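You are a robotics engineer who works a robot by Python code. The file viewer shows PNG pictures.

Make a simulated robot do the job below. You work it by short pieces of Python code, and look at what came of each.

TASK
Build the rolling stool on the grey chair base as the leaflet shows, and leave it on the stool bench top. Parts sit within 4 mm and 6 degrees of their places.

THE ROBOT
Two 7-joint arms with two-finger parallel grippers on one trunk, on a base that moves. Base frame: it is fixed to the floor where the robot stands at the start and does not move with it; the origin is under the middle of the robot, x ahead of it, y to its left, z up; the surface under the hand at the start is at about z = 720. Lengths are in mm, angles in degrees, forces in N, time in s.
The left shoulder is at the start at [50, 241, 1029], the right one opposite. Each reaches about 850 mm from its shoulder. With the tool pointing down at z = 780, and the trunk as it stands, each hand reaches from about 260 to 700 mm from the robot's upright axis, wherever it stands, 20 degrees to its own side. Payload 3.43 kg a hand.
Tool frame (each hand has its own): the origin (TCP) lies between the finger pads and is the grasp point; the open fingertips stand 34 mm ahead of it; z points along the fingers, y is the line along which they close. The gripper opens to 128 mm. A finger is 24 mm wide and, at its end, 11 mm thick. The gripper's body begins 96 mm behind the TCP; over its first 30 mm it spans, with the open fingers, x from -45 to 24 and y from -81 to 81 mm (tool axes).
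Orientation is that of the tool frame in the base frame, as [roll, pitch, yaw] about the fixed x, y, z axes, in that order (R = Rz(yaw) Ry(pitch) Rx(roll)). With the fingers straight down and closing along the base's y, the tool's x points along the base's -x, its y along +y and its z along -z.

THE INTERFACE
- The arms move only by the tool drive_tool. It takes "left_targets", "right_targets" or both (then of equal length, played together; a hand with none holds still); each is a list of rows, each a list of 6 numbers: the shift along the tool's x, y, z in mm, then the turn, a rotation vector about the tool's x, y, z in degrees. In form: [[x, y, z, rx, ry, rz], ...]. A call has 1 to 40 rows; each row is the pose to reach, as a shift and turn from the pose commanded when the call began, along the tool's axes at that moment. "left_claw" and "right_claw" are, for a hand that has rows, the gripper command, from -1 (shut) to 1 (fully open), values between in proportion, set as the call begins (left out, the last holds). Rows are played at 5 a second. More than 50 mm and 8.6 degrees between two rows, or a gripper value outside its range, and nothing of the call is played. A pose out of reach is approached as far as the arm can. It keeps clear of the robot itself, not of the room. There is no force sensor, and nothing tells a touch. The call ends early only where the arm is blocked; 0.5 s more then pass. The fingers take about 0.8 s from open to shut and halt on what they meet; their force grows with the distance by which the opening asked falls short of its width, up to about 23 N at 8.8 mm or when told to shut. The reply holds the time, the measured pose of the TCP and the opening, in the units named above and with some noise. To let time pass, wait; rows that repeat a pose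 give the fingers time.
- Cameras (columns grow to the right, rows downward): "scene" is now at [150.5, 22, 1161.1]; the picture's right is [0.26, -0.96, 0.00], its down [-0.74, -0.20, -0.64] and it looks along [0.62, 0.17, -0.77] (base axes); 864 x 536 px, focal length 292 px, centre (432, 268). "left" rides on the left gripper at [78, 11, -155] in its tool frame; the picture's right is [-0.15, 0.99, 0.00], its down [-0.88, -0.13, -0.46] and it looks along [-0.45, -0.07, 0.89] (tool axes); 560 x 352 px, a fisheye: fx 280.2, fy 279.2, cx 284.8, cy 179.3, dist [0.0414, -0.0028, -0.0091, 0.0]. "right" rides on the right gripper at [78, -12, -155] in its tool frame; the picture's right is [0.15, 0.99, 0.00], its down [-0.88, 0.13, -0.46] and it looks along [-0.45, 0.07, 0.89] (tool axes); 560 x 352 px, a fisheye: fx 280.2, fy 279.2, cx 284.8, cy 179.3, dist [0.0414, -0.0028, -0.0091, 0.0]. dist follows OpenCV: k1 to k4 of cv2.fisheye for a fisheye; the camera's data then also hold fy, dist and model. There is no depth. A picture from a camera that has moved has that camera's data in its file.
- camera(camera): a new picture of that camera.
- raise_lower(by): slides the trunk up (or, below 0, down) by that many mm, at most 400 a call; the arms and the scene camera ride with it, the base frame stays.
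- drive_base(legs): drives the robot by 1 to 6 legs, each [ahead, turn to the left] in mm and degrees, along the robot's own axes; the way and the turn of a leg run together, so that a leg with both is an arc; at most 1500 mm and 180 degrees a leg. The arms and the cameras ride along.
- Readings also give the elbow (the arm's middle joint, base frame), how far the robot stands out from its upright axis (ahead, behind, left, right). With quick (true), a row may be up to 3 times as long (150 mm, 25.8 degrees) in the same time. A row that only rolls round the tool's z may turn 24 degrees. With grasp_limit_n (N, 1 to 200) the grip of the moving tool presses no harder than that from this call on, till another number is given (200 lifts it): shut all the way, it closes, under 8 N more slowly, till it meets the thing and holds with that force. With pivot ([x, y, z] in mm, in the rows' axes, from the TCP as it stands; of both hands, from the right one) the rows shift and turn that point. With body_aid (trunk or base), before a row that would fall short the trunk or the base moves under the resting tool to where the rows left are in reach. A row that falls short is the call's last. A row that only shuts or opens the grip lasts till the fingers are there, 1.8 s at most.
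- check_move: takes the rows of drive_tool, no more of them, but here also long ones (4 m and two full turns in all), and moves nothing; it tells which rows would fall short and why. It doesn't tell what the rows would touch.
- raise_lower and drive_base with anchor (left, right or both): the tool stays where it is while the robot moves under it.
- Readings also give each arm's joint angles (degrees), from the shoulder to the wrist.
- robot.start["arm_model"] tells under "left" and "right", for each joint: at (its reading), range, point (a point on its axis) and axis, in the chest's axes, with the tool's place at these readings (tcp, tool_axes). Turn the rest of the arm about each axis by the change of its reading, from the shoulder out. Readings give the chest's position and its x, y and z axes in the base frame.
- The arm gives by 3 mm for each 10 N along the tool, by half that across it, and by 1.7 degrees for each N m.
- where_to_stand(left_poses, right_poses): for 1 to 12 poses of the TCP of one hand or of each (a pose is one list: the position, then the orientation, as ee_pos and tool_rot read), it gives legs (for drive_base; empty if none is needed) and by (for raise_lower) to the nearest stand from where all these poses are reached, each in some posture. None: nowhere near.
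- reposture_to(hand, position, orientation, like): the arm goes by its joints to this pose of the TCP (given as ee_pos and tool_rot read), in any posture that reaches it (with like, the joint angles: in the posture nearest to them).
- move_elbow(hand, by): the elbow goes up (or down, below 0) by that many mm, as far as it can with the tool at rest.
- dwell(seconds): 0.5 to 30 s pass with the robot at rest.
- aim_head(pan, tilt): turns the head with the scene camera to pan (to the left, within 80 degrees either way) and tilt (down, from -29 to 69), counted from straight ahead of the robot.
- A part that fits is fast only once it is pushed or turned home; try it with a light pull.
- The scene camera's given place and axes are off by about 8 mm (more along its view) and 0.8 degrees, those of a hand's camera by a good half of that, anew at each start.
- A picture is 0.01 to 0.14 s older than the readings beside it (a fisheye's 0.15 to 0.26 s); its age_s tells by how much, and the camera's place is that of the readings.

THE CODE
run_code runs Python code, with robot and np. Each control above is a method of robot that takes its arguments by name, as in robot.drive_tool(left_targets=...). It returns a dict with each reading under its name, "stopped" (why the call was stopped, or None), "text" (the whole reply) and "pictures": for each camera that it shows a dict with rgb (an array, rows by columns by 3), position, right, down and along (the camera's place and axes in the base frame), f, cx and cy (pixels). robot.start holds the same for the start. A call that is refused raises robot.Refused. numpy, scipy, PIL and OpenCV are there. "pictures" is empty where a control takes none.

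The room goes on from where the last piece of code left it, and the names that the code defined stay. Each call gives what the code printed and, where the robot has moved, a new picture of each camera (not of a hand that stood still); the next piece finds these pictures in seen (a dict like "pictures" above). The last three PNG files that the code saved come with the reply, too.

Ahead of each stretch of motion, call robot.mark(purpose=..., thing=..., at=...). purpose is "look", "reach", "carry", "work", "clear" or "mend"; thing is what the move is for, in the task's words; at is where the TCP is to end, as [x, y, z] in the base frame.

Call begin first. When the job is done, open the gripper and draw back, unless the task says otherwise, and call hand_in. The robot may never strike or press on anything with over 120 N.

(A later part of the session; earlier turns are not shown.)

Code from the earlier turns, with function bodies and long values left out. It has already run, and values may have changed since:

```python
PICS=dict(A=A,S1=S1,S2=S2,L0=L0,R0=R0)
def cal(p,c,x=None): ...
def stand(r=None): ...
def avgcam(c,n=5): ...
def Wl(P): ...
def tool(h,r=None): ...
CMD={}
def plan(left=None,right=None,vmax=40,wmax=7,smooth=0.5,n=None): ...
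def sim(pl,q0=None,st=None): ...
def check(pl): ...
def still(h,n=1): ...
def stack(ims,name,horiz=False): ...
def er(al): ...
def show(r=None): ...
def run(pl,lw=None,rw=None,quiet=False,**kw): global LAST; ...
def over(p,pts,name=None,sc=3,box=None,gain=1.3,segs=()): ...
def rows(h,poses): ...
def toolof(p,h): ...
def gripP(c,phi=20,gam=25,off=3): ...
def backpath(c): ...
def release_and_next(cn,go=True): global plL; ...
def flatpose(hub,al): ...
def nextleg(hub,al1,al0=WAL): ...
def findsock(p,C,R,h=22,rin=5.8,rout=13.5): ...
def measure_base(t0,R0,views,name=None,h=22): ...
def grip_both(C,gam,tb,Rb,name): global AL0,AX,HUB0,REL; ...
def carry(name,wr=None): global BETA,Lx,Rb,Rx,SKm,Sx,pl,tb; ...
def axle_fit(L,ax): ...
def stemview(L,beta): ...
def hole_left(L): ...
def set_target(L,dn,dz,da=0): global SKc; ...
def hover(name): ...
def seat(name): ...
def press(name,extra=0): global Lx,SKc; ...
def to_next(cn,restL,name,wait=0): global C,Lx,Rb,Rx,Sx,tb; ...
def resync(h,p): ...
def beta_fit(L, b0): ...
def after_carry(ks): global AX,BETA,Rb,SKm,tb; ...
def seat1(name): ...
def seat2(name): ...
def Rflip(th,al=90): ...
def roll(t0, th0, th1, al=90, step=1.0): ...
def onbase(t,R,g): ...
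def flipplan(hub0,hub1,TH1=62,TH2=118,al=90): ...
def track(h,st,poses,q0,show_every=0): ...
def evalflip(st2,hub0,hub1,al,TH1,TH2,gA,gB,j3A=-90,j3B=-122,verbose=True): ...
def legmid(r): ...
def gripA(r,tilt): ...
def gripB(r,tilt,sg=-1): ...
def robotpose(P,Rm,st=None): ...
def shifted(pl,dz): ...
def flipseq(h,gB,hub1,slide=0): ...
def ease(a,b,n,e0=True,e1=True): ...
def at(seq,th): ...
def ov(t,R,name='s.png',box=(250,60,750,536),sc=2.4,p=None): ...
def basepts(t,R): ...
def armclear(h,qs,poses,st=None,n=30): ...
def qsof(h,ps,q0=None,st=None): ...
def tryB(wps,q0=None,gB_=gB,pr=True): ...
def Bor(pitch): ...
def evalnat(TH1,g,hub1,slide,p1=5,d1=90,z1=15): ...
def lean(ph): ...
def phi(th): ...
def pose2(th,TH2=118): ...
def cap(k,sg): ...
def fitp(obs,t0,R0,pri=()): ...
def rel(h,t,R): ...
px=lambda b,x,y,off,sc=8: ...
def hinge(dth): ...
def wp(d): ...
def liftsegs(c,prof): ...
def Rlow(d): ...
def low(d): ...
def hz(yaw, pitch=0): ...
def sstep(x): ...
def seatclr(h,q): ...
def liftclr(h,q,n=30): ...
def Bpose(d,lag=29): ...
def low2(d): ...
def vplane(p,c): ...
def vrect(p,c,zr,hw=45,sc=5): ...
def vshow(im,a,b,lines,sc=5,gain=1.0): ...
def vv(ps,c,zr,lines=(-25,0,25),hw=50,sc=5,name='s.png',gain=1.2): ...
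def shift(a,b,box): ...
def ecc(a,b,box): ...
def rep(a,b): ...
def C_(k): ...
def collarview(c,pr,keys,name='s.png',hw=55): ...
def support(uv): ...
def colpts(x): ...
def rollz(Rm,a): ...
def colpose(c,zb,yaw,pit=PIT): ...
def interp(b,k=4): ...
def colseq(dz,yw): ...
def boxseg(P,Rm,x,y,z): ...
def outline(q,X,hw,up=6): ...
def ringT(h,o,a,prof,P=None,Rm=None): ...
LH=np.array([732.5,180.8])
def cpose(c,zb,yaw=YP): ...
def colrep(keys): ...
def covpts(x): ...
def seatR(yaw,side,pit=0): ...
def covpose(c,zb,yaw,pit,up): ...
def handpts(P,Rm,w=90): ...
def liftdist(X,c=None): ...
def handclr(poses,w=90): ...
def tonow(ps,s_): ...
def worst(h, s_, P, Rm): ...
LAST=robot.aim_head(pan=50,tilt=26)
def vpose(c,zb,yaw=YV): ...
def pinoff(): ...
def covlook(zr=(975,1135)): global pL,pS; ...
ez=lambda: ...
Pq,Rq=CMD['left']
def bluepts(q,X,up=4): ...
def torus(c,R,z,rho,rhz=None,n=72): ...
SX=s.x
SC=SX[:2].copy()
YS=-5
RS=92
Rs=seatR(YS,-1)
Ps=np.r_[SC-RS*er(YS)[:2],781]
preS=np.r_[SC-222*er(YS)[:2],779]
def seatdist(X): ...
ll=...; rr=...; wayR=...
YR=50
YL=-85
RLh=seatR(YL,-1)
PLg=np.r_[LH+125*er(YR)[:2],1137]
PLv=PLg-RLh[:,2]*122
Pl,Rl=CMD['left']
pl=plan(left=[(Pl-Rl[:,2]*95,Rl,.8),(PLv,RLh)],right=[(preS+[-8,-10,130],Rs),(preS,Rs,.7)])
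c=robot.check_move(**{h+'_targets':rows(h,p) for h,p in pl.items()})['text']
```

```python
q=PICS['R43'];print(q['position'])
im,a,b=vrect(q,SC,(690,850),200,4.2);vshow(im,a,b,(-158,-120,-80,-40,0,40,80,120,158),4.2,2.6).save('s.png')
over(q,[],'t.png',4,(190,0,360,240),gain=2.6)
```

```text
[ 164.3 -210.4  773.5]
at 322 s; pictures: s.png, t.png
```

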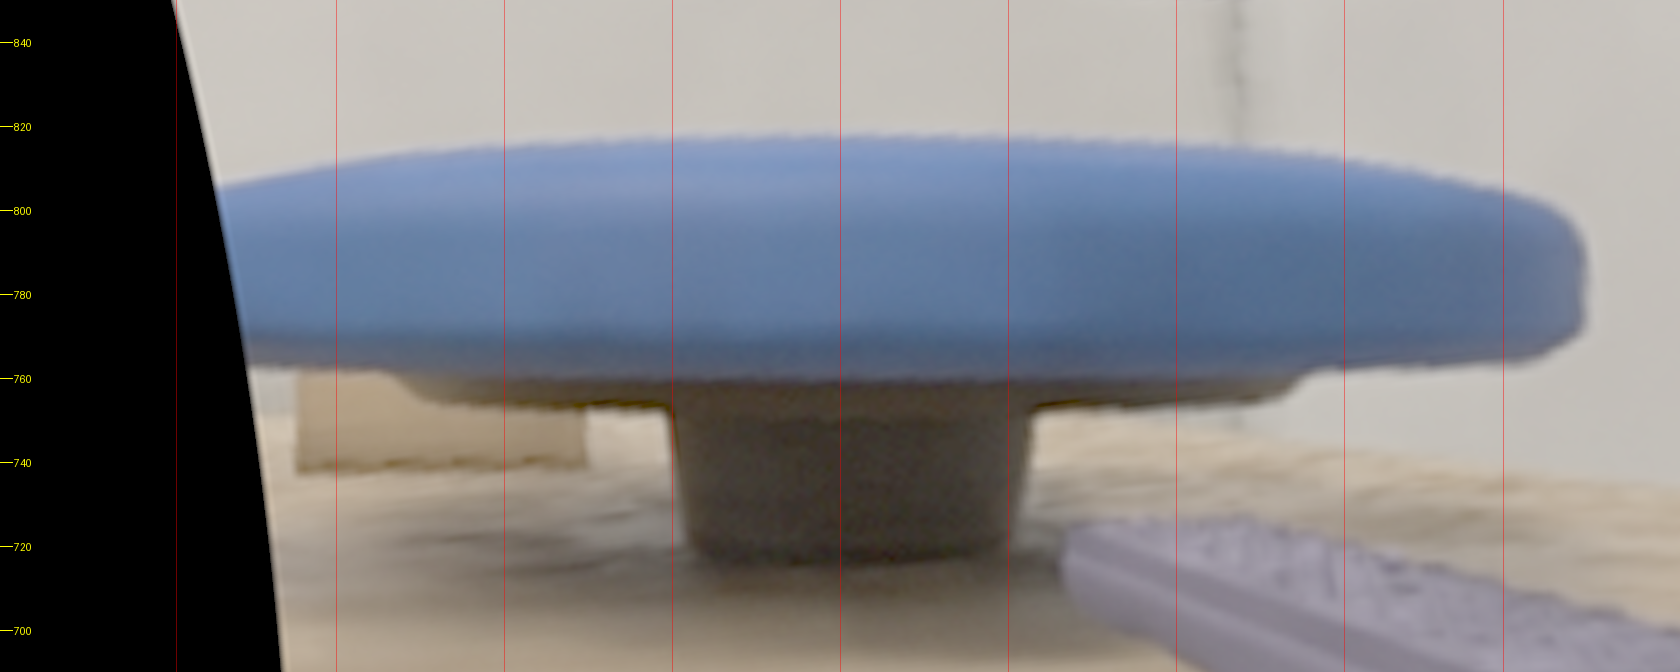

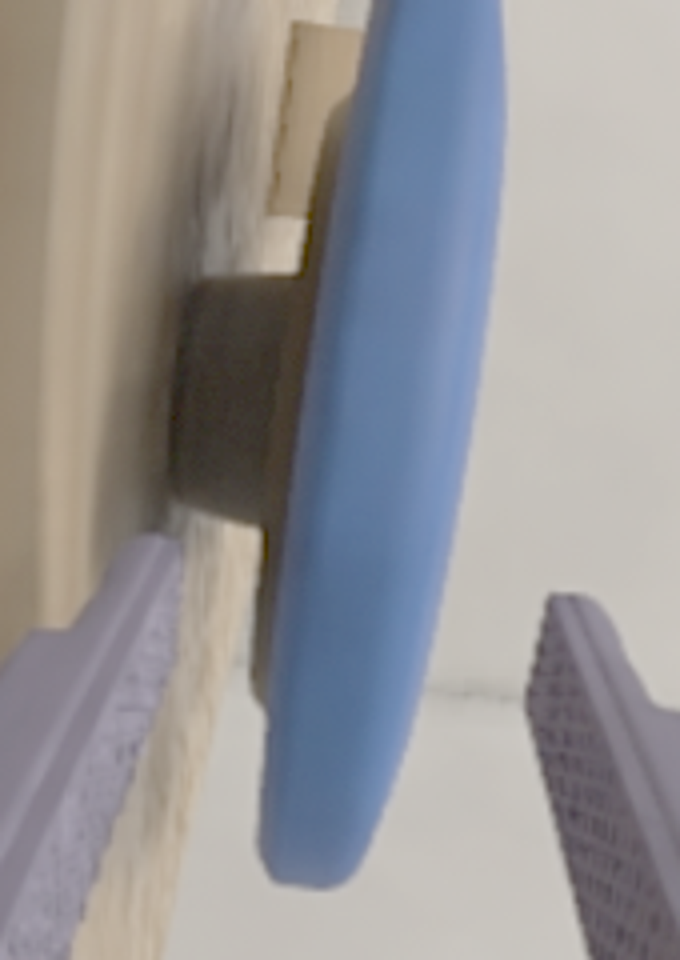

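```python
RS=95;Ps=np.r_[SC-RS*er(YS)[:2],778.6]
pl=plan(right=[(Ps-Rs[:,2]*25,Rs,.6),(Ps,Rs,.35)]);sim(pl);c=robot.check_move(right_targets=rows('right',pl['right']))['text'];print(c);assert 'every row' in c
run(pl)
raw=avgcam('right',4);q=cal(raw,'right');PICS['R44']=q;PICS['R44r']=raw
im,a,b=vrect(q,SC,(690,850),130,5);vshow(im,a,b,(-80,-40,0,40,80),5,2.6).save('s.png')
```

```text
sim right 9 rows; clr 759 margin 23 err 0.3 q [  1.1  41.2 -33.2 109.6  50.6   4.3  73.7]
every row is in reach
t 323.6 stop None st [141.8 116.4 -41.5  27.8] ["right joints allow a turn about the tool's z of: [120.0, -360.0]"]
  left [ 801.6  397.  1135.3] w 84.0 q [107 100 -76  44 -20 103  19] el [ 516.  521. 1050.] clr 36
  right [ 439.9 -310.   779.5] w 63.7 q [  2  41 -34 109  51   4  74] el [ -92. -259.  816.] clr 761
  err right [ 2.  -0.1  0.9] [-0.2  0.1  0.1]
at 324 s; pictures: scene, right, s.png
```

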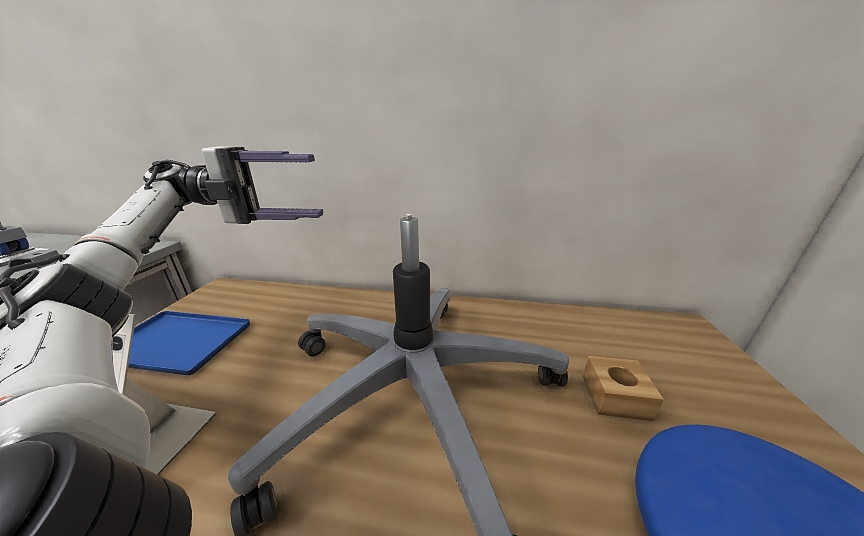

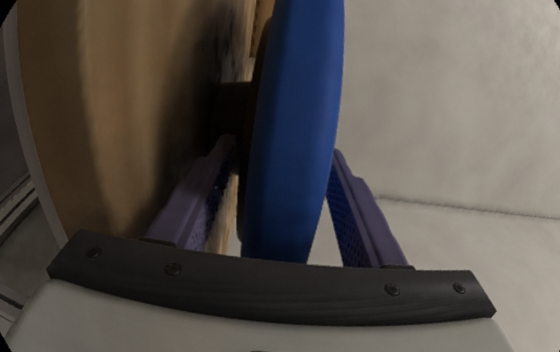

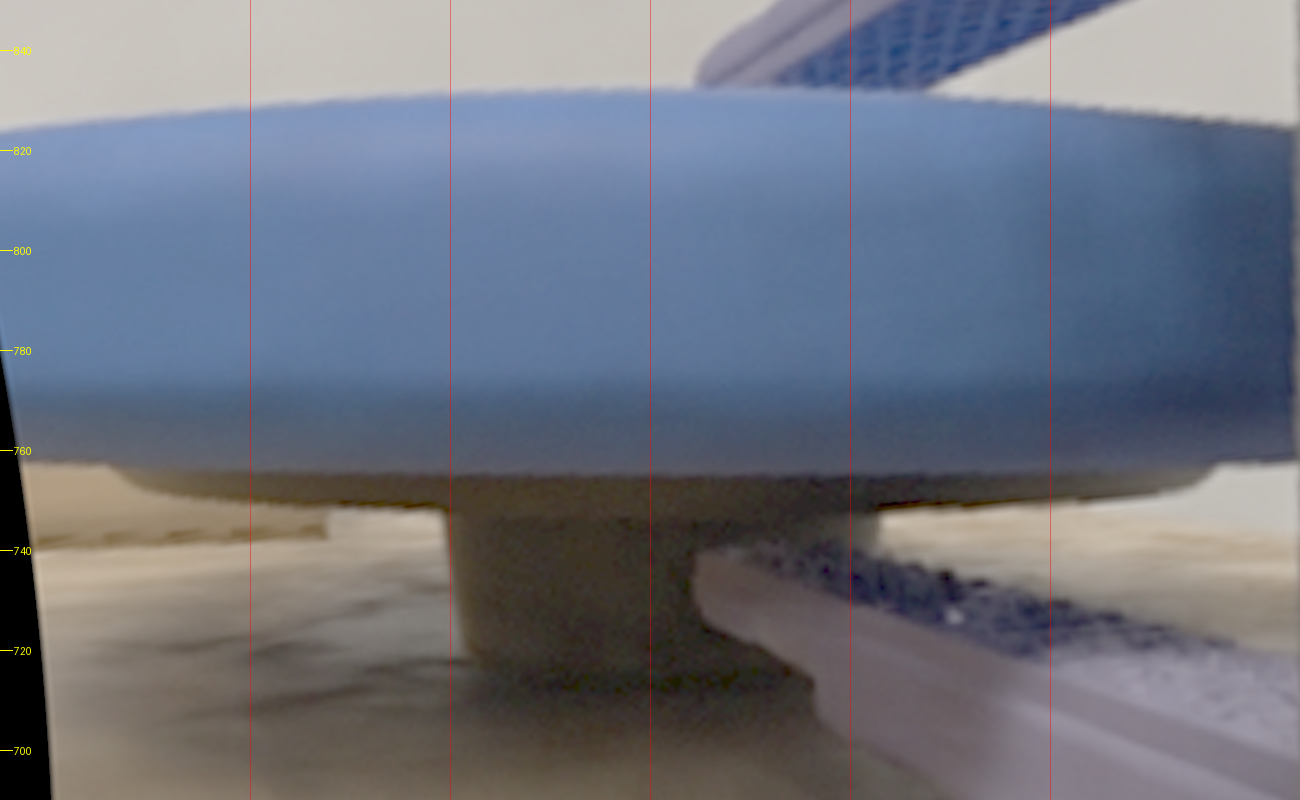

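```python
print(Ps, Rs, RS, SC, LH, PLv, PLg)
show()
print(CMD)
```

```text
[ 437.9 -310.   778.6] [[ 0.1 -0.   1. ]
 [ 1.  -0.  -0.1]
 [ 0.   1.   0. ]] 95 [ 532.6 -318.3] [732.5 180.8] [ 802.2  398.1 1137. ] [ 812.8  276.6 1137. ]
t 323.6 stop None st [141.8 116.4 -41.5  27.8] ["right joints allow a turn about the tool's z of: [120.0, -360.0]"]
  left [ 801.6  397.  1135.3] w 84.0 q [107 100 -76  44 -20 103  19] el [ 516.  521. 1050.] clr 36
  right [ 439.9 -310.   779.5] w 63.7 q [  2  41 -34 109  51   4  74] el [ -92. -259.  816.] clr 761
{'left': (array([ 802.2,  398.1, 1137. ]), array([[ 1. , -0. ,  0.1],
       [ 0.1,  0. , -1. ],
       [ 0. ,  1. ,  0. ]])), 'right': (array([ 437.9, -310. ,  778.6]), array([[ 0.1,  0. ,  1. ],
       [ 1. ,  0. , -0.1],
       [ 0. ,  1. ,  0. ]]))}
at 324 s; pictures: none, as the robot has not moved
```

```python
s=avgcam('scene',3);r=avgcam('right',3);l=avgcam('left',3)
over(cal(s,'scene'),[],'s.png',sc=1.5);over(cal(r,'right'),[],'r.png',sc=2);over(cal(l,'left'),[],'l.png',sc=2)
print(list(PICS.keys()))
import os;print(sorted(os.listdir('.')))
```

```text
['A', 'S1', 'S2', 'L0', 'R0', 'S3', 'L1', 'R1', 'L2', 'R2', 'S4', 'L3', 'L4', 'L5', 'R5', 'S5', 'S6', 'R6', 'S7', 'R7', 'G0', 'S8', 'L8', 'R8', 'G1', 'S9', 'S10', 'S11', 'R12', 'R13', 'S14', 'L14', 'R14', 'R15', 'S16', 'L16', 'S17', 'L17', 'S18', 'R18', 'S19', 'S20', 'L20', 'R20', 'R21', 'S21', 'R22', 'R23', 'S24', 'R24', 'S25', 'R25', 'S26', 'R26', 'S27', 'R27', 'S28', 'R28', 'S29', 'R29', 'S30', 'R30', 'S31', 'R31', 'S32', 'R32', 'S33', 'R33', 'S34', 'S35', 'R35', 'S36', 'R36', 'L36', 'S37', 'L38', 'L39', 'L39r', 'S40', 'S41', 'L41', 'S42', 'L42', 'R43', 'S43', 'L43', 'R44', 'R44r']
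['.link', '.mark', '.new', '.shown', 'a.png', 'b.png', 'c.png', 'g.png', 'l.png', 'now.json', 'pics', 'printed.txt', 'r.png', 's.png', 't.png']
at 324 s; pictures: s.png, r.png, l.png
```

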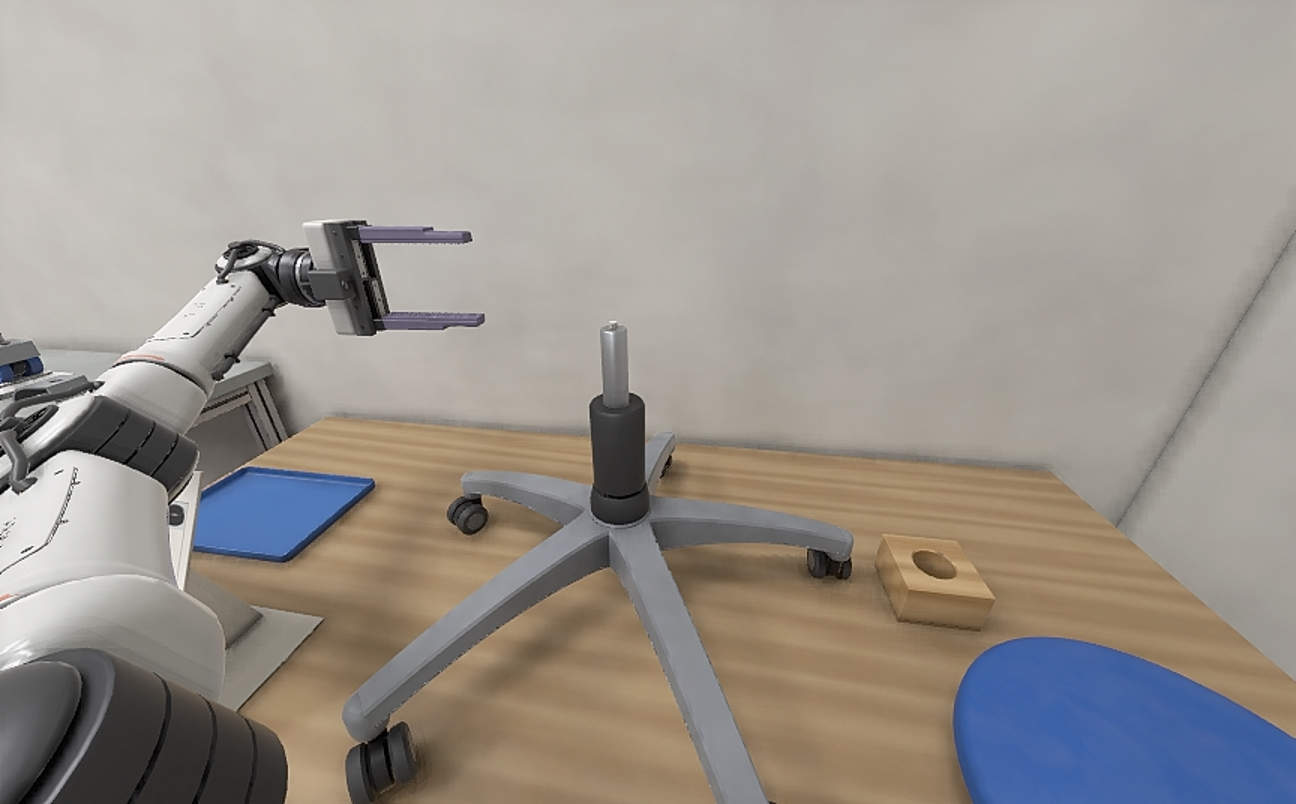

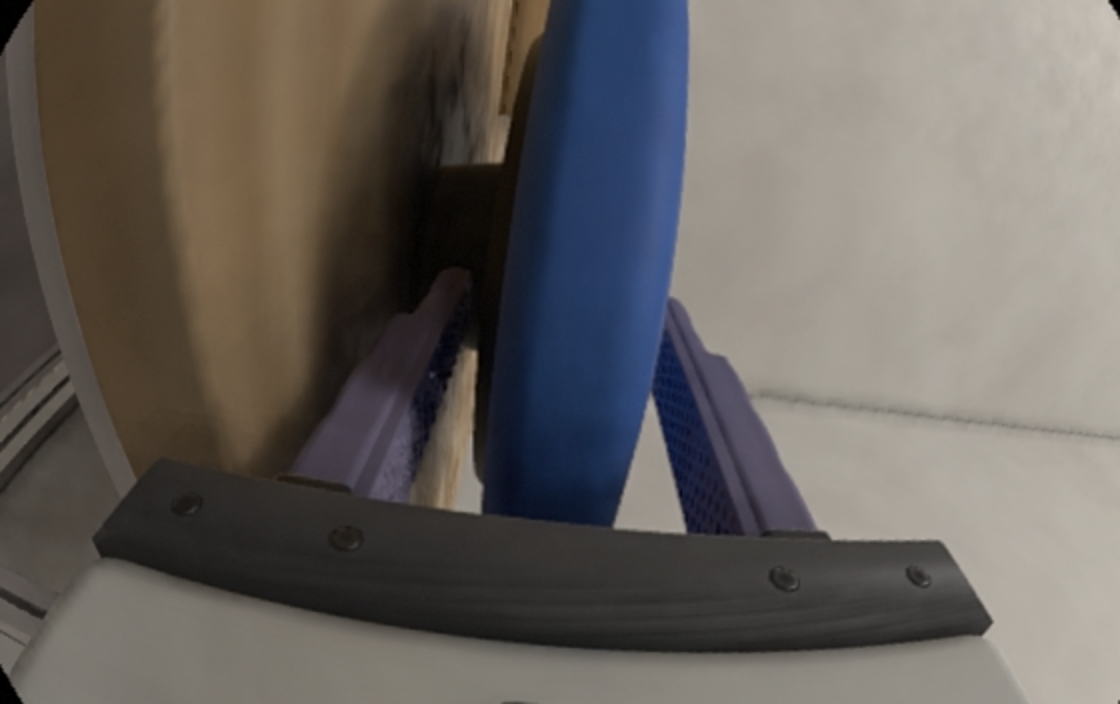

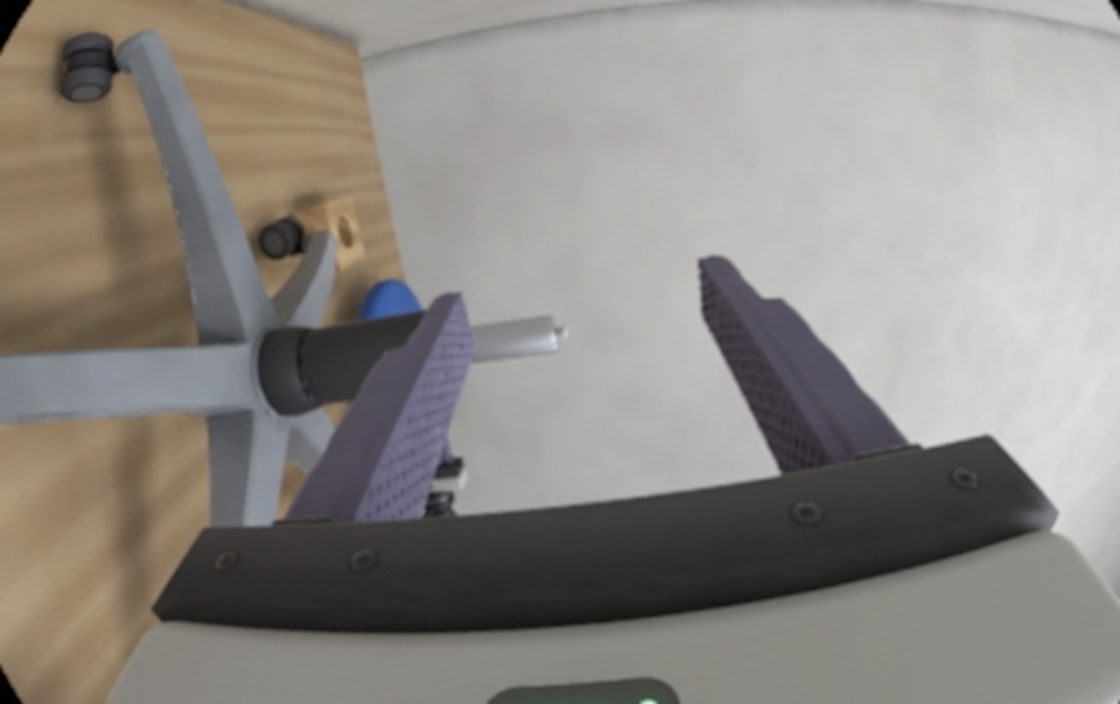

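```python
robot.mark(purpose='reach',thing='seat',at=Wl(Ps))
run({'right':still('right',1)},rw=0)
r=avgcam('right',4);PICS['R45r']=r;PICS['R45']=cal(r,'right')
stack([over(PICS['R44'],[],sc=2),over(PICS['R45'],[],sc=2)],'r.png',False)
```

```text
t 325.6 stop None st [141.8 116.4 -41.5  27.7] ["right joints allow a turn about the tool's z of: [120.0, -360.0]"]
  left [ 801.8  396.7 1135.2] w 84.0 q [107 100 -76  44 -20 103  19] el [ 516.  521. 1050.] clr 36
  right [ 440.1 -310.2  779.3] w 46.4 q [  2  41 -33 109  51   3  74] el [ -89. -258.  815.] clr 761
  err right [ 2.2 -0.2  0.7] [-0.1  0.5  0.1]
at 326 s; pictures: scene, right, r.png
```

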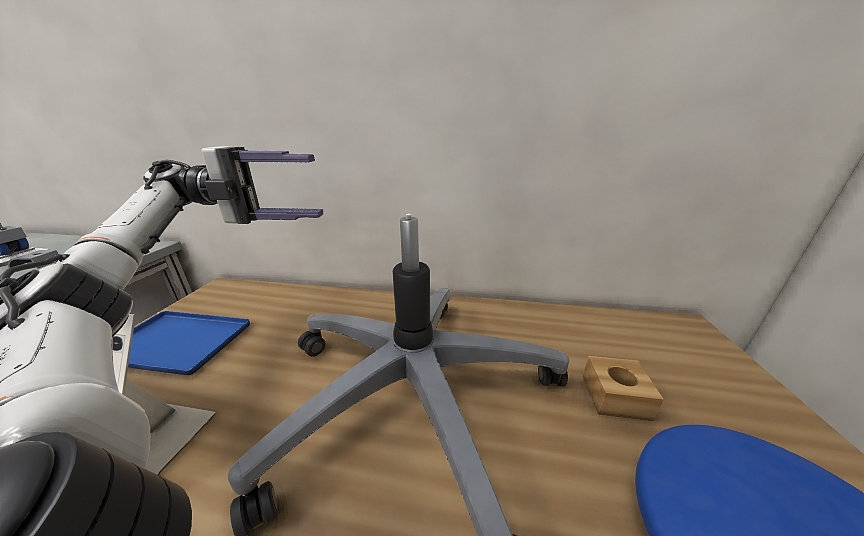

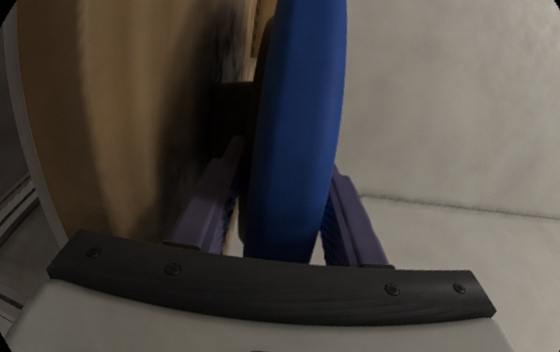

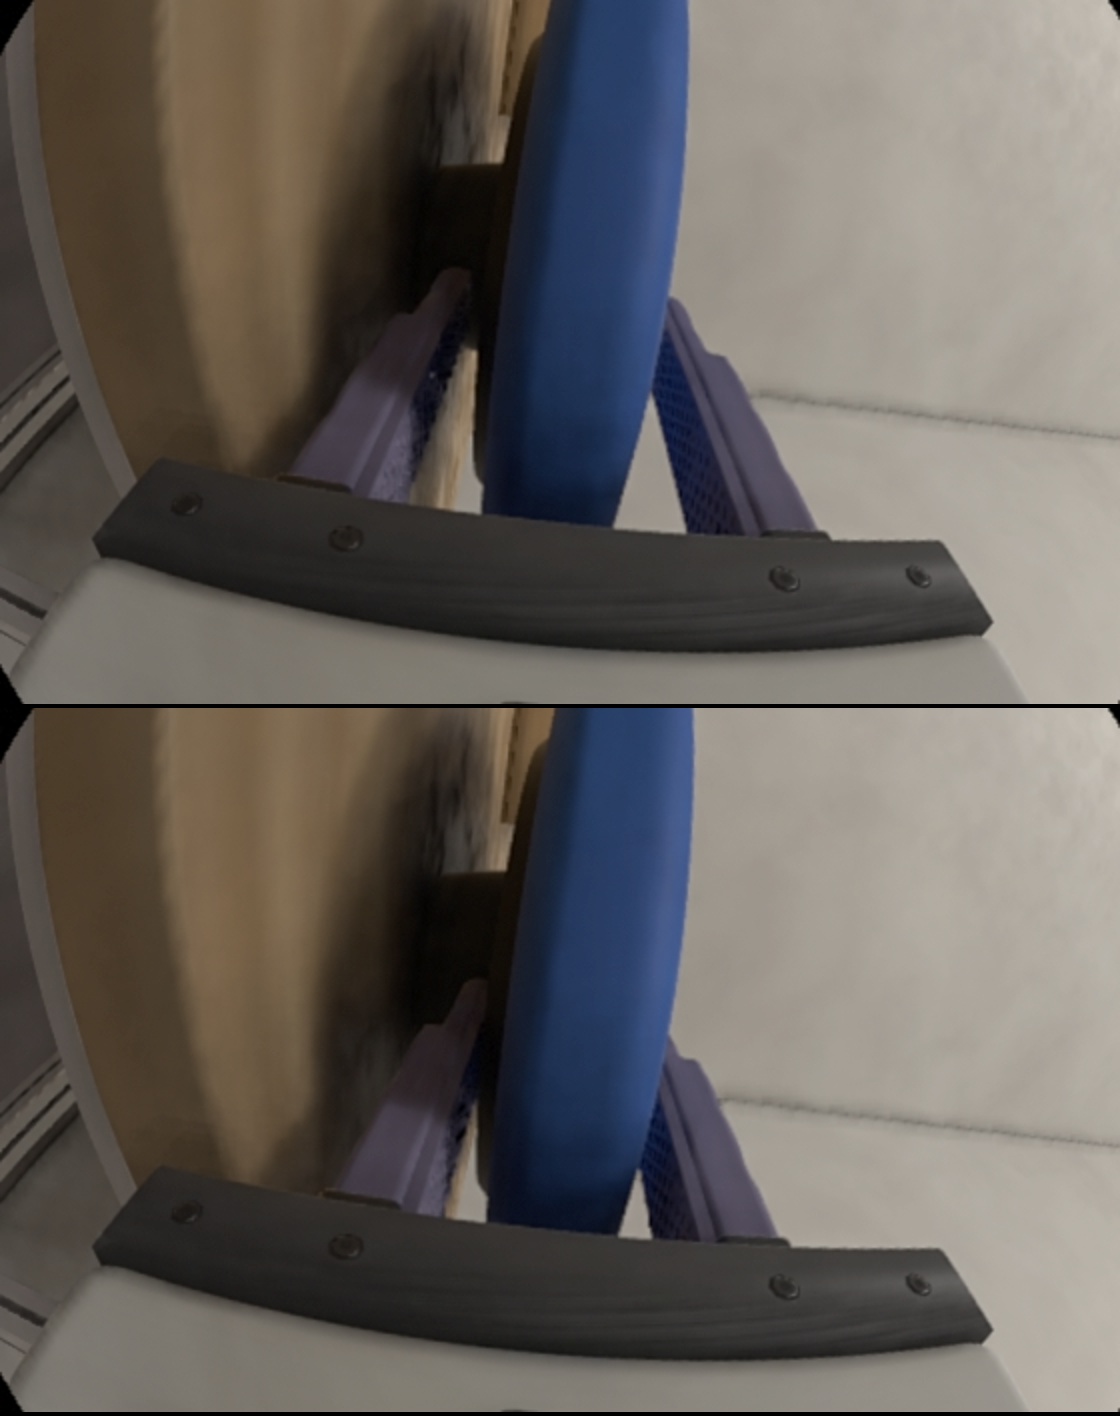

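```python
YR=50
Pplace=np.r_[LH,1195.]-RS*er(YR)
robot.mark(purpose='carry',thing='seat',at=Wl(Pplace))
pl={'right':[(Ps+np.array([0,0,z]),Rs) for z in [3,8,16,27,39,49,55]]}
check(pl)
run(pl)
r=avgcam('right',4);PICS['R46r']=r;PICS['R46']=cal(r,'right')
stack([over(PICS['R45'],[],sc=2,gain=1.6),over(PICS['R46'],[],sc=2,gain=1.6)],'r.png',False)
```

```text
check: every row is in reach
t 327.6 stop None st [141.8 116.4 -41.5  27.8] ["right joints allow a turn about the tool's z of: [140.0, -360.0]"]
  left [ 802.8  396.8 1134.8] w 84.0 q [107 100 -76  44 -20 103  19] el [ 516.  521. 1050.] clr 36
  right [ 438.6 -313.4  833.4] w 46.4 q [ -1  36 -21 119  49 -14  75] el [ -91. -236.  802.] clr 769
  err right [ 0.7 -3.4 -0.2] [0.1 2.2 0.1]
at 328 s; pictures: scene, right, r.png
```

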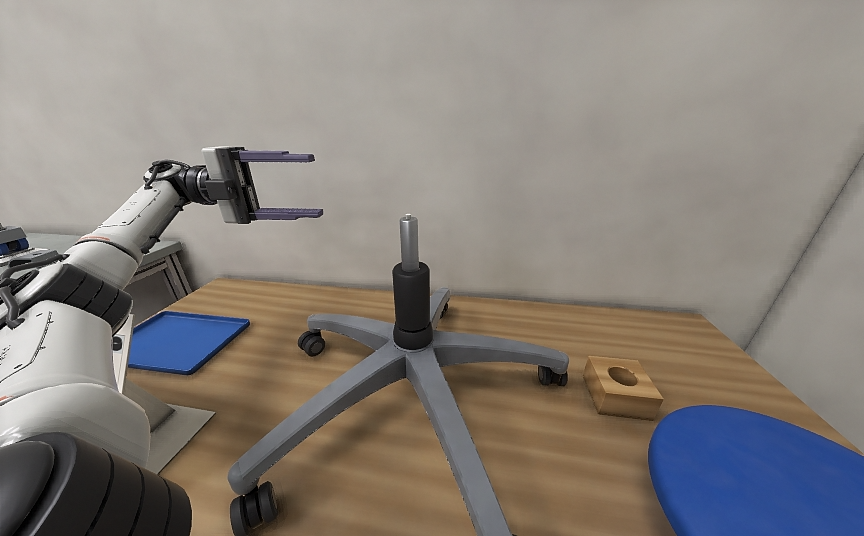

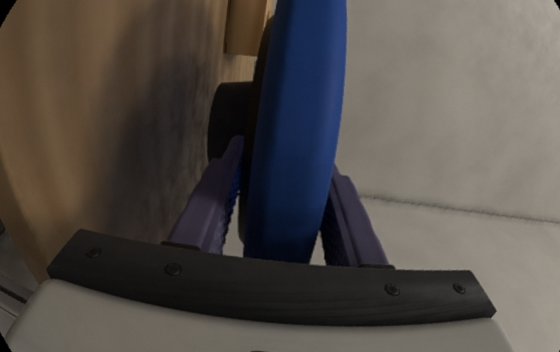

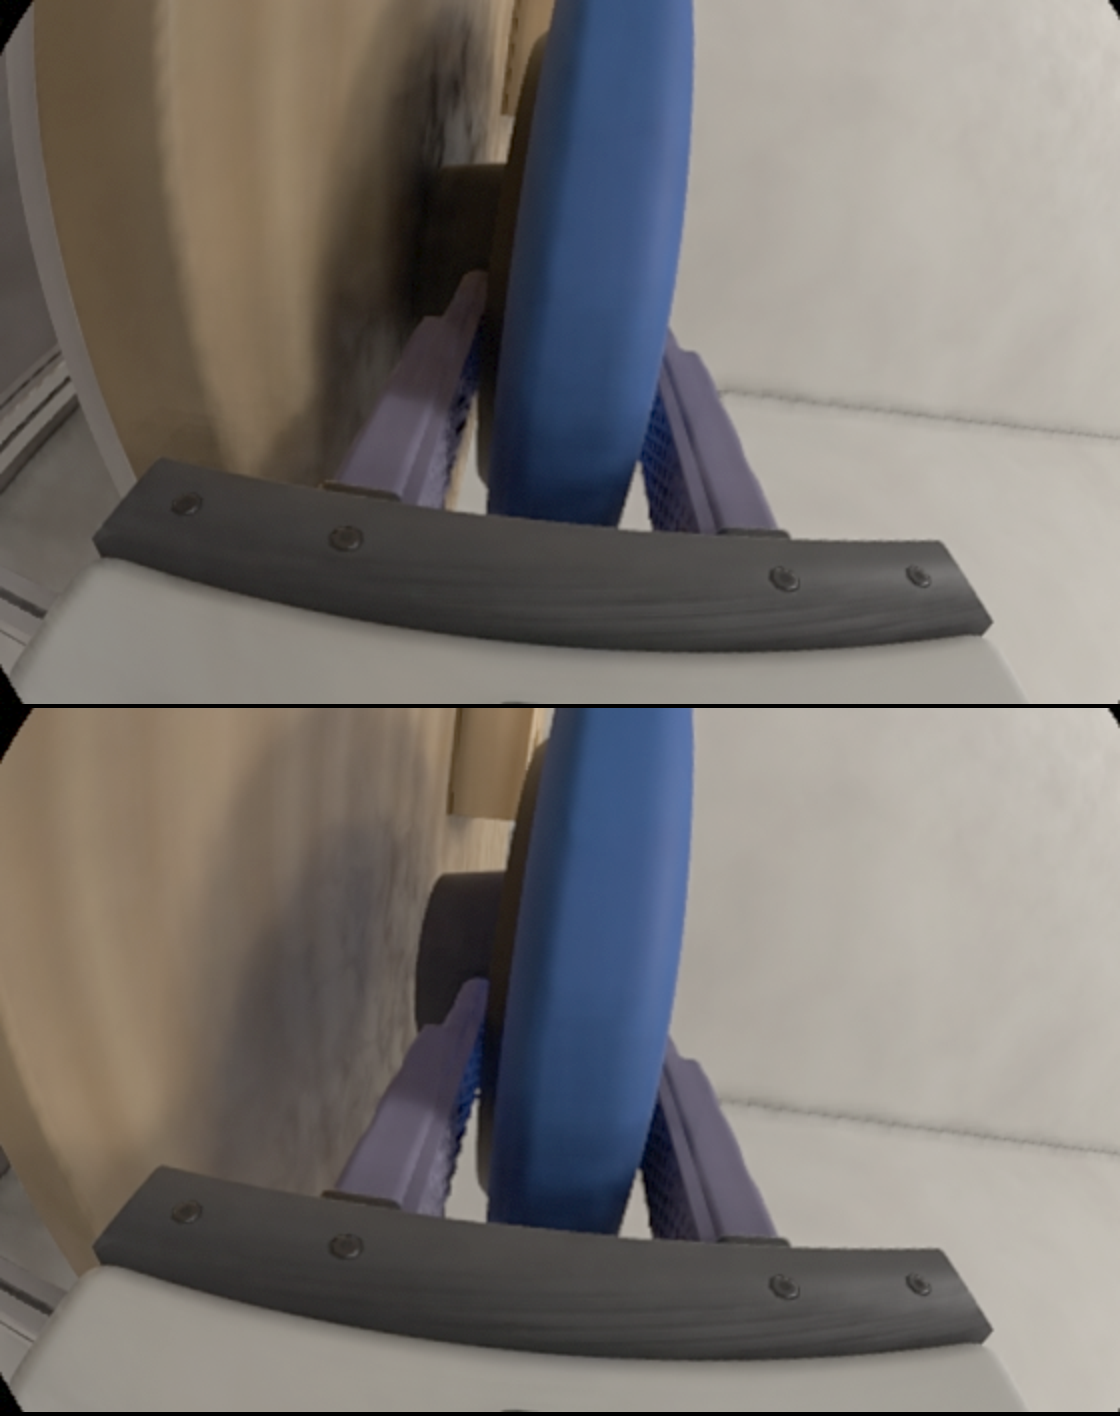

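```python
print(seatR(0,-1,2)[:,2], seatR(0,-1,-2)[:,2])
# seat frame relative to tool: measure how the seat lies in the hand (from R44 when it stood on the bench)
print(ecc(PICS['R44'],PICS['R45'],(250,0,350,150)), ecc(PICS['R45'],PICS['R46'],(275,0,350,150)), ecc(PICS['R45'],PICS['R46'],(245,170,320,255)))
```

```text
[ 1.  0. -0.] [1. 0. 0.]
[2.16, -1.14] [-0.14, 2.23] [0.05, 0.18]
at 328 s; pictures: none, as the robot has not moved
```

```python
print(np.round(seatR(0,-1,-2)[2,2],4))
PIT=-2.0
def rgt(yaw,z,c=LH,pit=PIT): return (np.r_[c[:2],z]-RS*er(yaw),seatR(yaw,-1,pit))
way=[(np.array([440,-305,930.]),seatR(-4,-1,PIT)),(np.array([500,-170,1170.]),seatR(15,-1,PIT)),(np.array([610,10,1200.]),seatR(38,-1,PIT)),rgt(YR,1192)]
pl=plan(right=way,vmax=36,wmax=5)
print(len(pl['right']));check(pl)
Q=track('right',stand(),pl['right'],LAST['right_joint angles'])
PLt,RLt=tool('left')
tips=[PLt+RLt@np.array([0,s*47,34]) for s in (-1,1)]
prev=CMD['right'][0]
for (P,Rm),o in zip(pl['right'],Q):
    c=P+RS*Rm[:,2]
    print(P.round(),'step',round(np.linalg.norm(P-prev)),'c',c.round(),'dLH',round(np.hypot(*(c[:2]-LH))),'ltip',round(min(np.hypot(*(c[:2]-t[:2])) for t in tips)-159),'head',round(np.hypot(*(c[:2]-[290,65]))-159),o[0].round(),round(o[1],1));prev=P
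```

```text
0.0349
22
 check: every row is in reach
[ 438. -310.  839.] step 5 c [ 533. -318.  839.] dLH 537 ltip 575 head 294 [ -2.  37. -21. 119.  49. -10.  74.] 0.2
[ 439. -308.  866.] step 27 c [ 533. -316.  867.] dLH 535 ltip 573 head 293 [ -1.  35. -18. 122.  48. -15.  76.] 0.0
[ 439. -306.  902.] step 36 c [ 534. -313.  904.] dLH 533 ltip 570 head 291 [  0.  33. -15. 126.  47. -22.  79.] 0.0
[ 442. -300.  936.] step 35 c [ 537. -305.  939.] dLH 524 ltip 561 head 286 [  4.  31. -13. 130.  46. -29.  82.] 0.0
[ 449. -284.  967.] step 36 c [ 544. -286.  971.] dLH 503 ltip 540 head 274 [  9.  29. -13. 132.  45. -36.  85.] 0.0
[ 457. -268.  996.] step 34 c [ 552. -266. 1000.] dLH 482 ltip 519 head 262 [ 14.  27. -14. 134.  45. -42.  88.] 0.0
[ 464. -250. 1027.] step 36 c [ 559. -244. 1030.] dLH 459 ltip 496 head 251 [ 21.  25. -16. 135.  45. -48.  92.] 0.0
[ 472. -233. 1058.] step 36 c [ 566. -223. 1061.] dLH 437 ltip 474 head 240 [ 28.  23. -17. 135.  46. -53.  95.] 0.0
[ 480. -216. 1088.] step 36 c [ 573. -202. 1092.] dLH 414 ltip 452 head 230 [ 35.  20. -19. 134.  46. -58.  98.] 0.0
[ 487. -199. 1119.] step 36 c [ 580. -181. 1122.] dLH 392 ltip 429 head 221 [ 42.  18. -20. 132.  48. -62. 101.] 0.0
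[ 495. -181. 1149.] step 36 c [ 587. -159. 1153.] dLH 370 ltip 407 head 213 [ 49.  15. -21. 130.  49. -65. 103.] 0.0
[ 507. -159. 1170.] step 33 c [ 598. -132. 1173.] dLH 340 ltip 378 head 207 [ 54.  12. -23. 127.  50. -66. 104.] 0.0
[ 525. -129. 1177.] step 35 c [ 614.  -96. 1180.] dLH 302 ltip 339 head 203 [ 56.   8. -27. 123.  50. -65. 103.] 0.0
[ 543.  -99. 1182.] step 36 c [ 630.  -60. 1185.] dLH 262 ltip 299 head 203 [ 58.   4. -29. 119.  51. -63. 102.] 0.0
[ 562.  -68. 1187.] step 36 c [ 646.  -24. 1190.] dLH 222 ltip 260 head 208 [ 61.   0. -32. 114.  52. -61. 100.] 0.0
[ 581.  -38. 1192.] step 36 c [ 661.   12. 1195.] dLH 183 ltip 220 head 216 [ 63.  -4. -34. 109.  54. -58.  97.] 0.0
[ 598.   -9. 1197.] step 34 c [ 676.   46. 1200.] dLH 146 ltip 184 head 227 [ 65.  -7. -37. 103.  57. -55.  94.] 0.0
[ 617.   21. 1199.] step 36 c [ 690.   82. 1202.] dLH 108 ltip 145 head 242 [ 68. -10. -39.  96.  61. -51.  91.] 0.0
[ 636.   52. 1197.] step 36 c [ 705.  117. 1200.] dLH 70 ltip 107 head 260 [ 71. -13. -42.  89.  67. -46.  86.] 0.0
[ 655.   82. 1194.] step 36 c [ 720.  151. 1197.] dLH 32 ltip 69 head 280 [ 75. -16. -46.  81.  75. -41.  79.] 0.1
[ 669.  104. 1192.] step 26 c [ 731.  177. 1196.] dLH 5 ltip 42 head 296 [ 79. -18. -50.  73.  85. -37.  72.] 0.1
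[ 671.  108. 1192.] step 4 c [ 732.  181. 1195.] dLH 0 ltip 37 head 298 [ 79. -18. -50.  72.  87. -36.  71.] 0.0
at 328 s; pictures: scene
```

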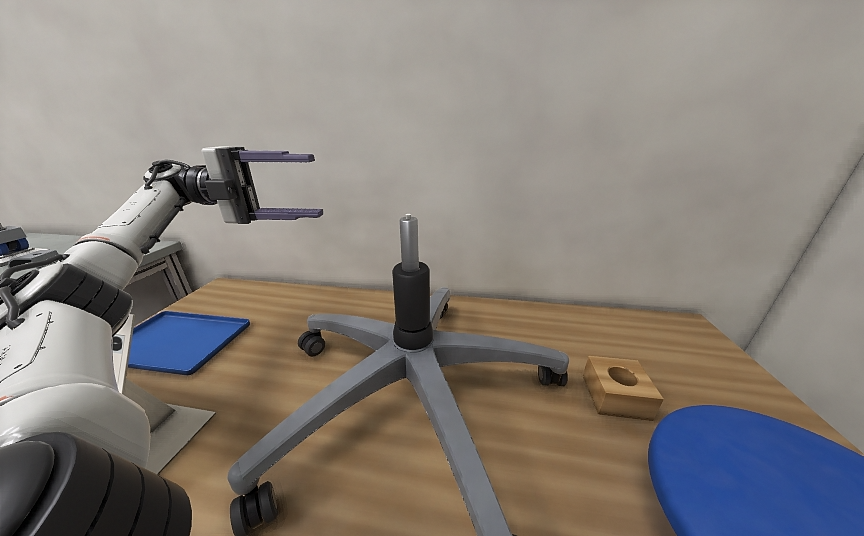

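```python
way[-1]=rgt(YR,1188)
pl=plan(right=way,vmax=30,wmax=4,smooth=0.9)
pl['right']+= [pl['right'][-1]]
print(len(pl['right']),[round(np.linalg.norm(b[0]-a[0])) for a,b in zip([CMD['right']]+pl['right'],pl['right'])])
t=robot.check_move(right_targets=rows('right',pl['right']))['text'];print(t);assert 'every row' in t
run(pl)
s=avgcam('scene',4);r=avgcam('right',4);l=avgcam('left',4)
PICS['S47']=cal(s,'scene');PICS['R47']=cal(r,'right');PICS['L47']=cal(l,'left');PICS['R47r']=r
print(ecc(PICS['R46'],PICS['R47'],(245,170,320,255)))
over(PICS['S47'],[],'s.png',sc=4,box=(270,110,560,300),gain=1.6)
over(PICS['L47'],[],'l.png',sc=4,box=(190,50,440,270),gain=1.6)
over(PICS['R47'],[],'r.png',sc=4,box=(120,20,370,240),gain=1.6)
```

```text
29 [1, 8, 21, 28, 29, 28, 30, 30, 29, 30, 30, 30, 28, 29, 27, 27, 30, 30, 30, 28, 30, 30, 28, 30, 28, 20, 8, 1, 0]
every row is in reach
t 334.8 stop None st [141.8 116.4 -41.5  30.9] ["right joints allow a turn about the tool's z of: [100.0, -240.0]"]
  left [ 803.3  396.8 1134.6] w 84.0 q [113 100 -80  44 -23 103  19] el [ 517.  519. 1048.] clr 34
  right [ 675.3  107.4 1188.2] w 46.4 q [ 82 -16 -54  71  93 -33  68] el [ 305. -210. 1030.] clr 465
  err right [ 3.9 -0.6  0.2] [-0.1 -0.   0.1]
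[0.3, -2.04]
at 335 s; pictures: scene, right, s.png, l.png, r.png
```

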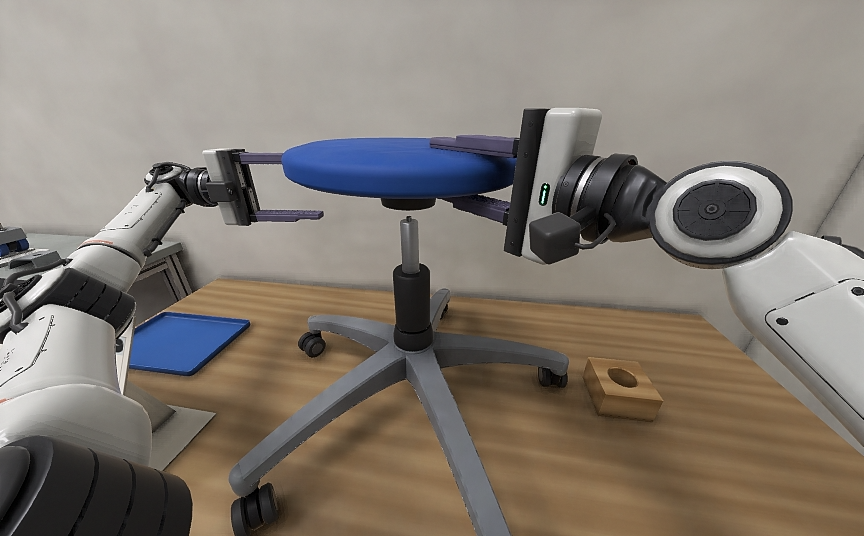

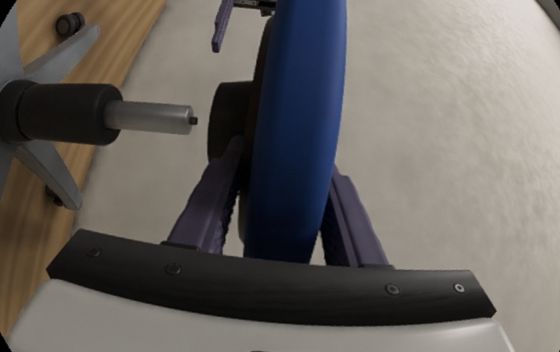

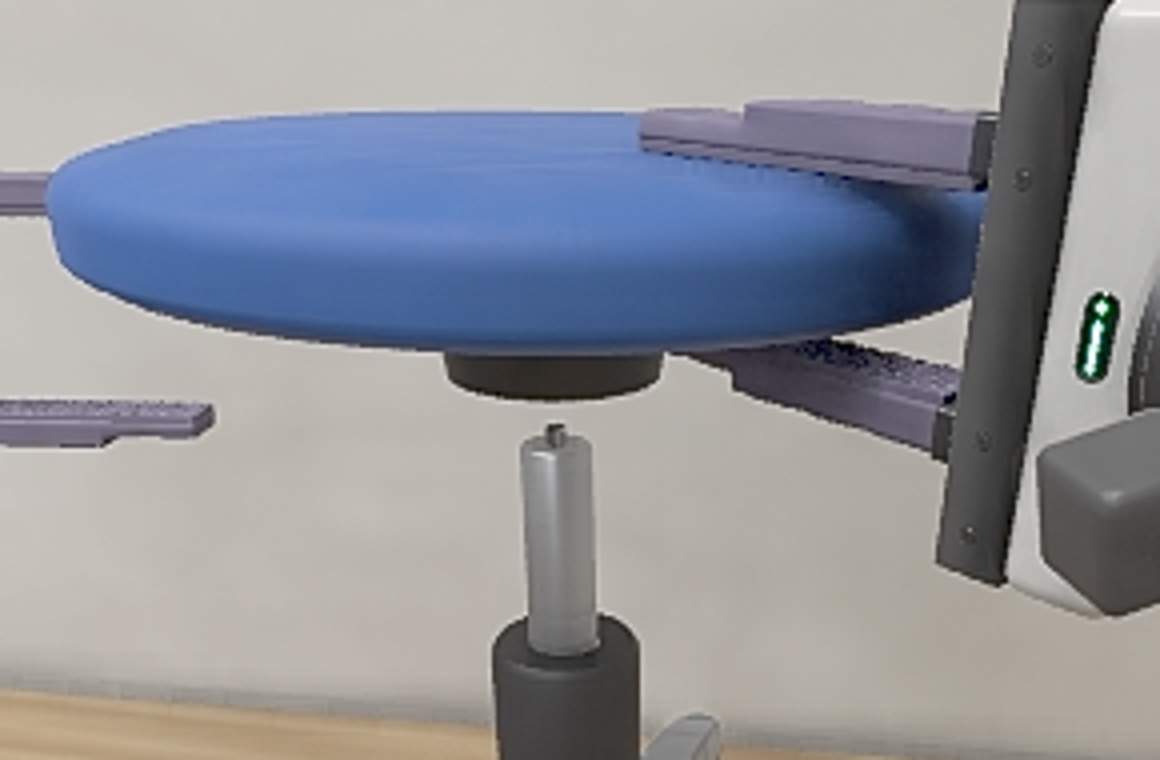

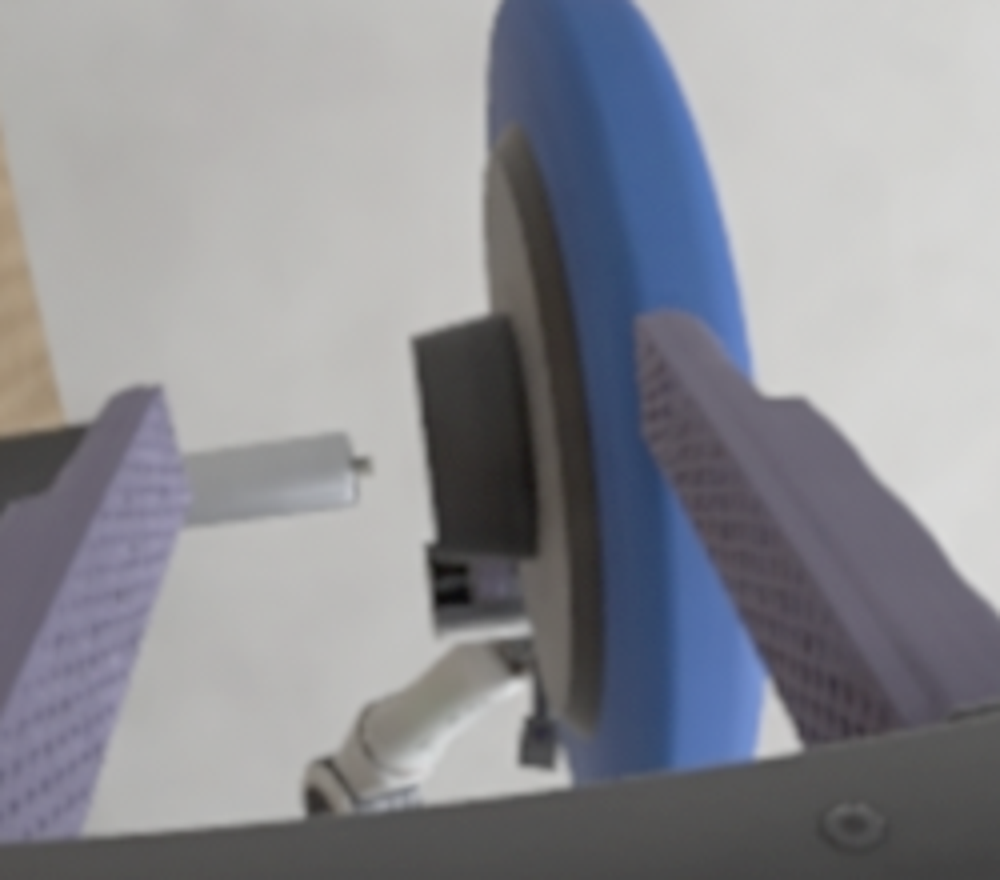

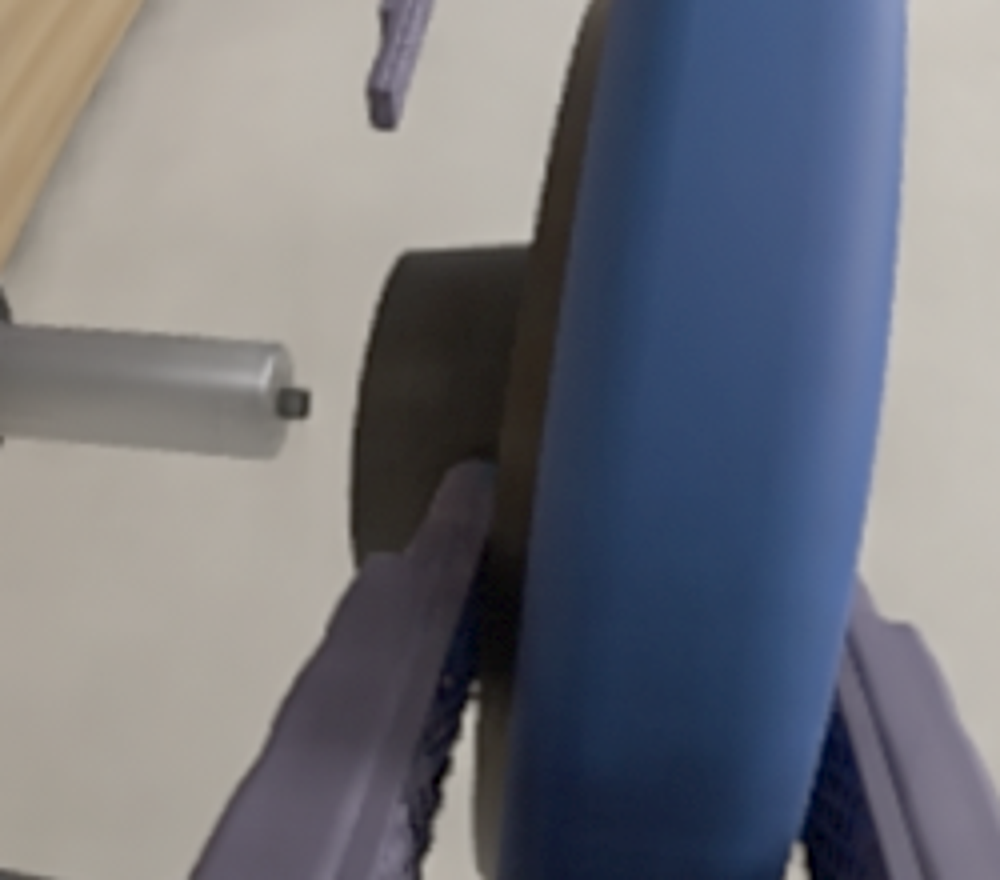

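```python
print(tool('right')[1].round(4))
vv([PICS['S47'],PICS['L47'],PICS['R47']],LH,(1040,1200),lines=(-43,-38,-14,0,14,38,43),hw=55,sc=4,gain=1.7)
for k in ['S47','L47','R47']: print(k,PICS[k]['position'])
```

```text
[[-0.8 -0.   0.6]
 [ 0.6 -0.   0.8]
 [-0.   1.   0. ]]
S47 [ 310.8   80.9 1235.1]
L47 [ 859.8  560.1 1142.3]
R47 [ 516.7   40.5 1176.5]
at 335 s; pictures: s.png
```

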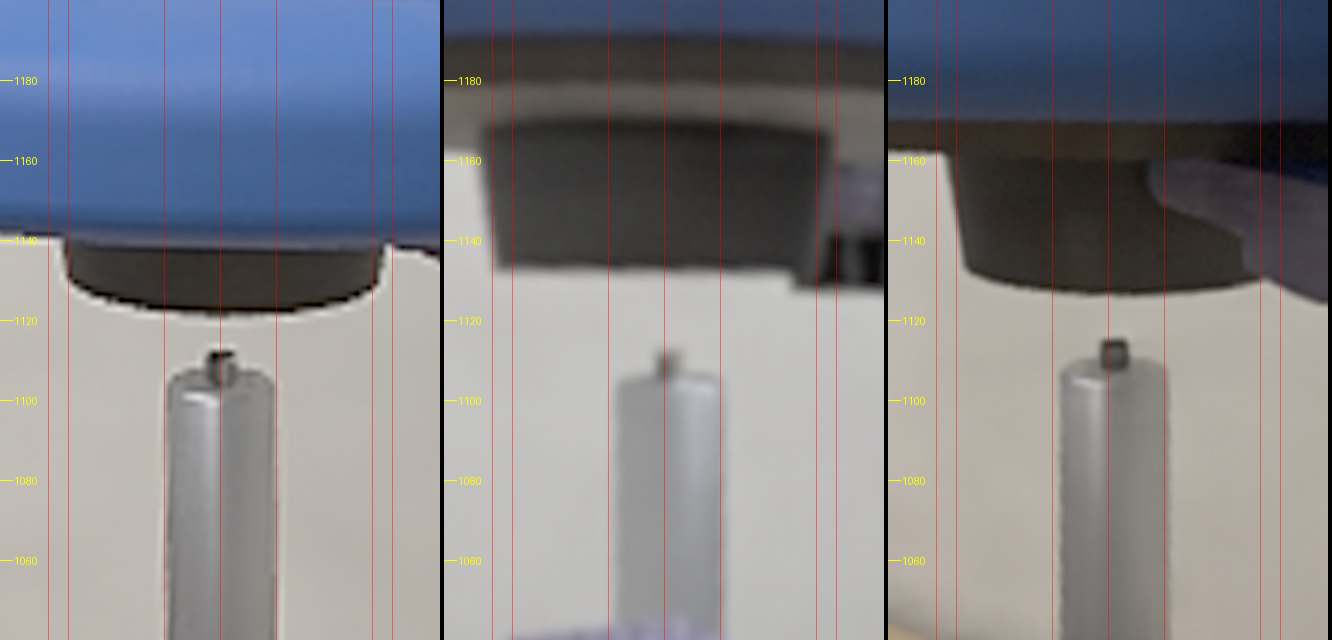

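```python
stack([vshow(*vrect(PICS[k],LH,(1090,1250),185,3.5),(-158.6,-100,0,100,158.6),3.5,1.6) for k in ['S47','L47']],'s.png',False)
```

```text
at 335 s; pictures: s.png
```

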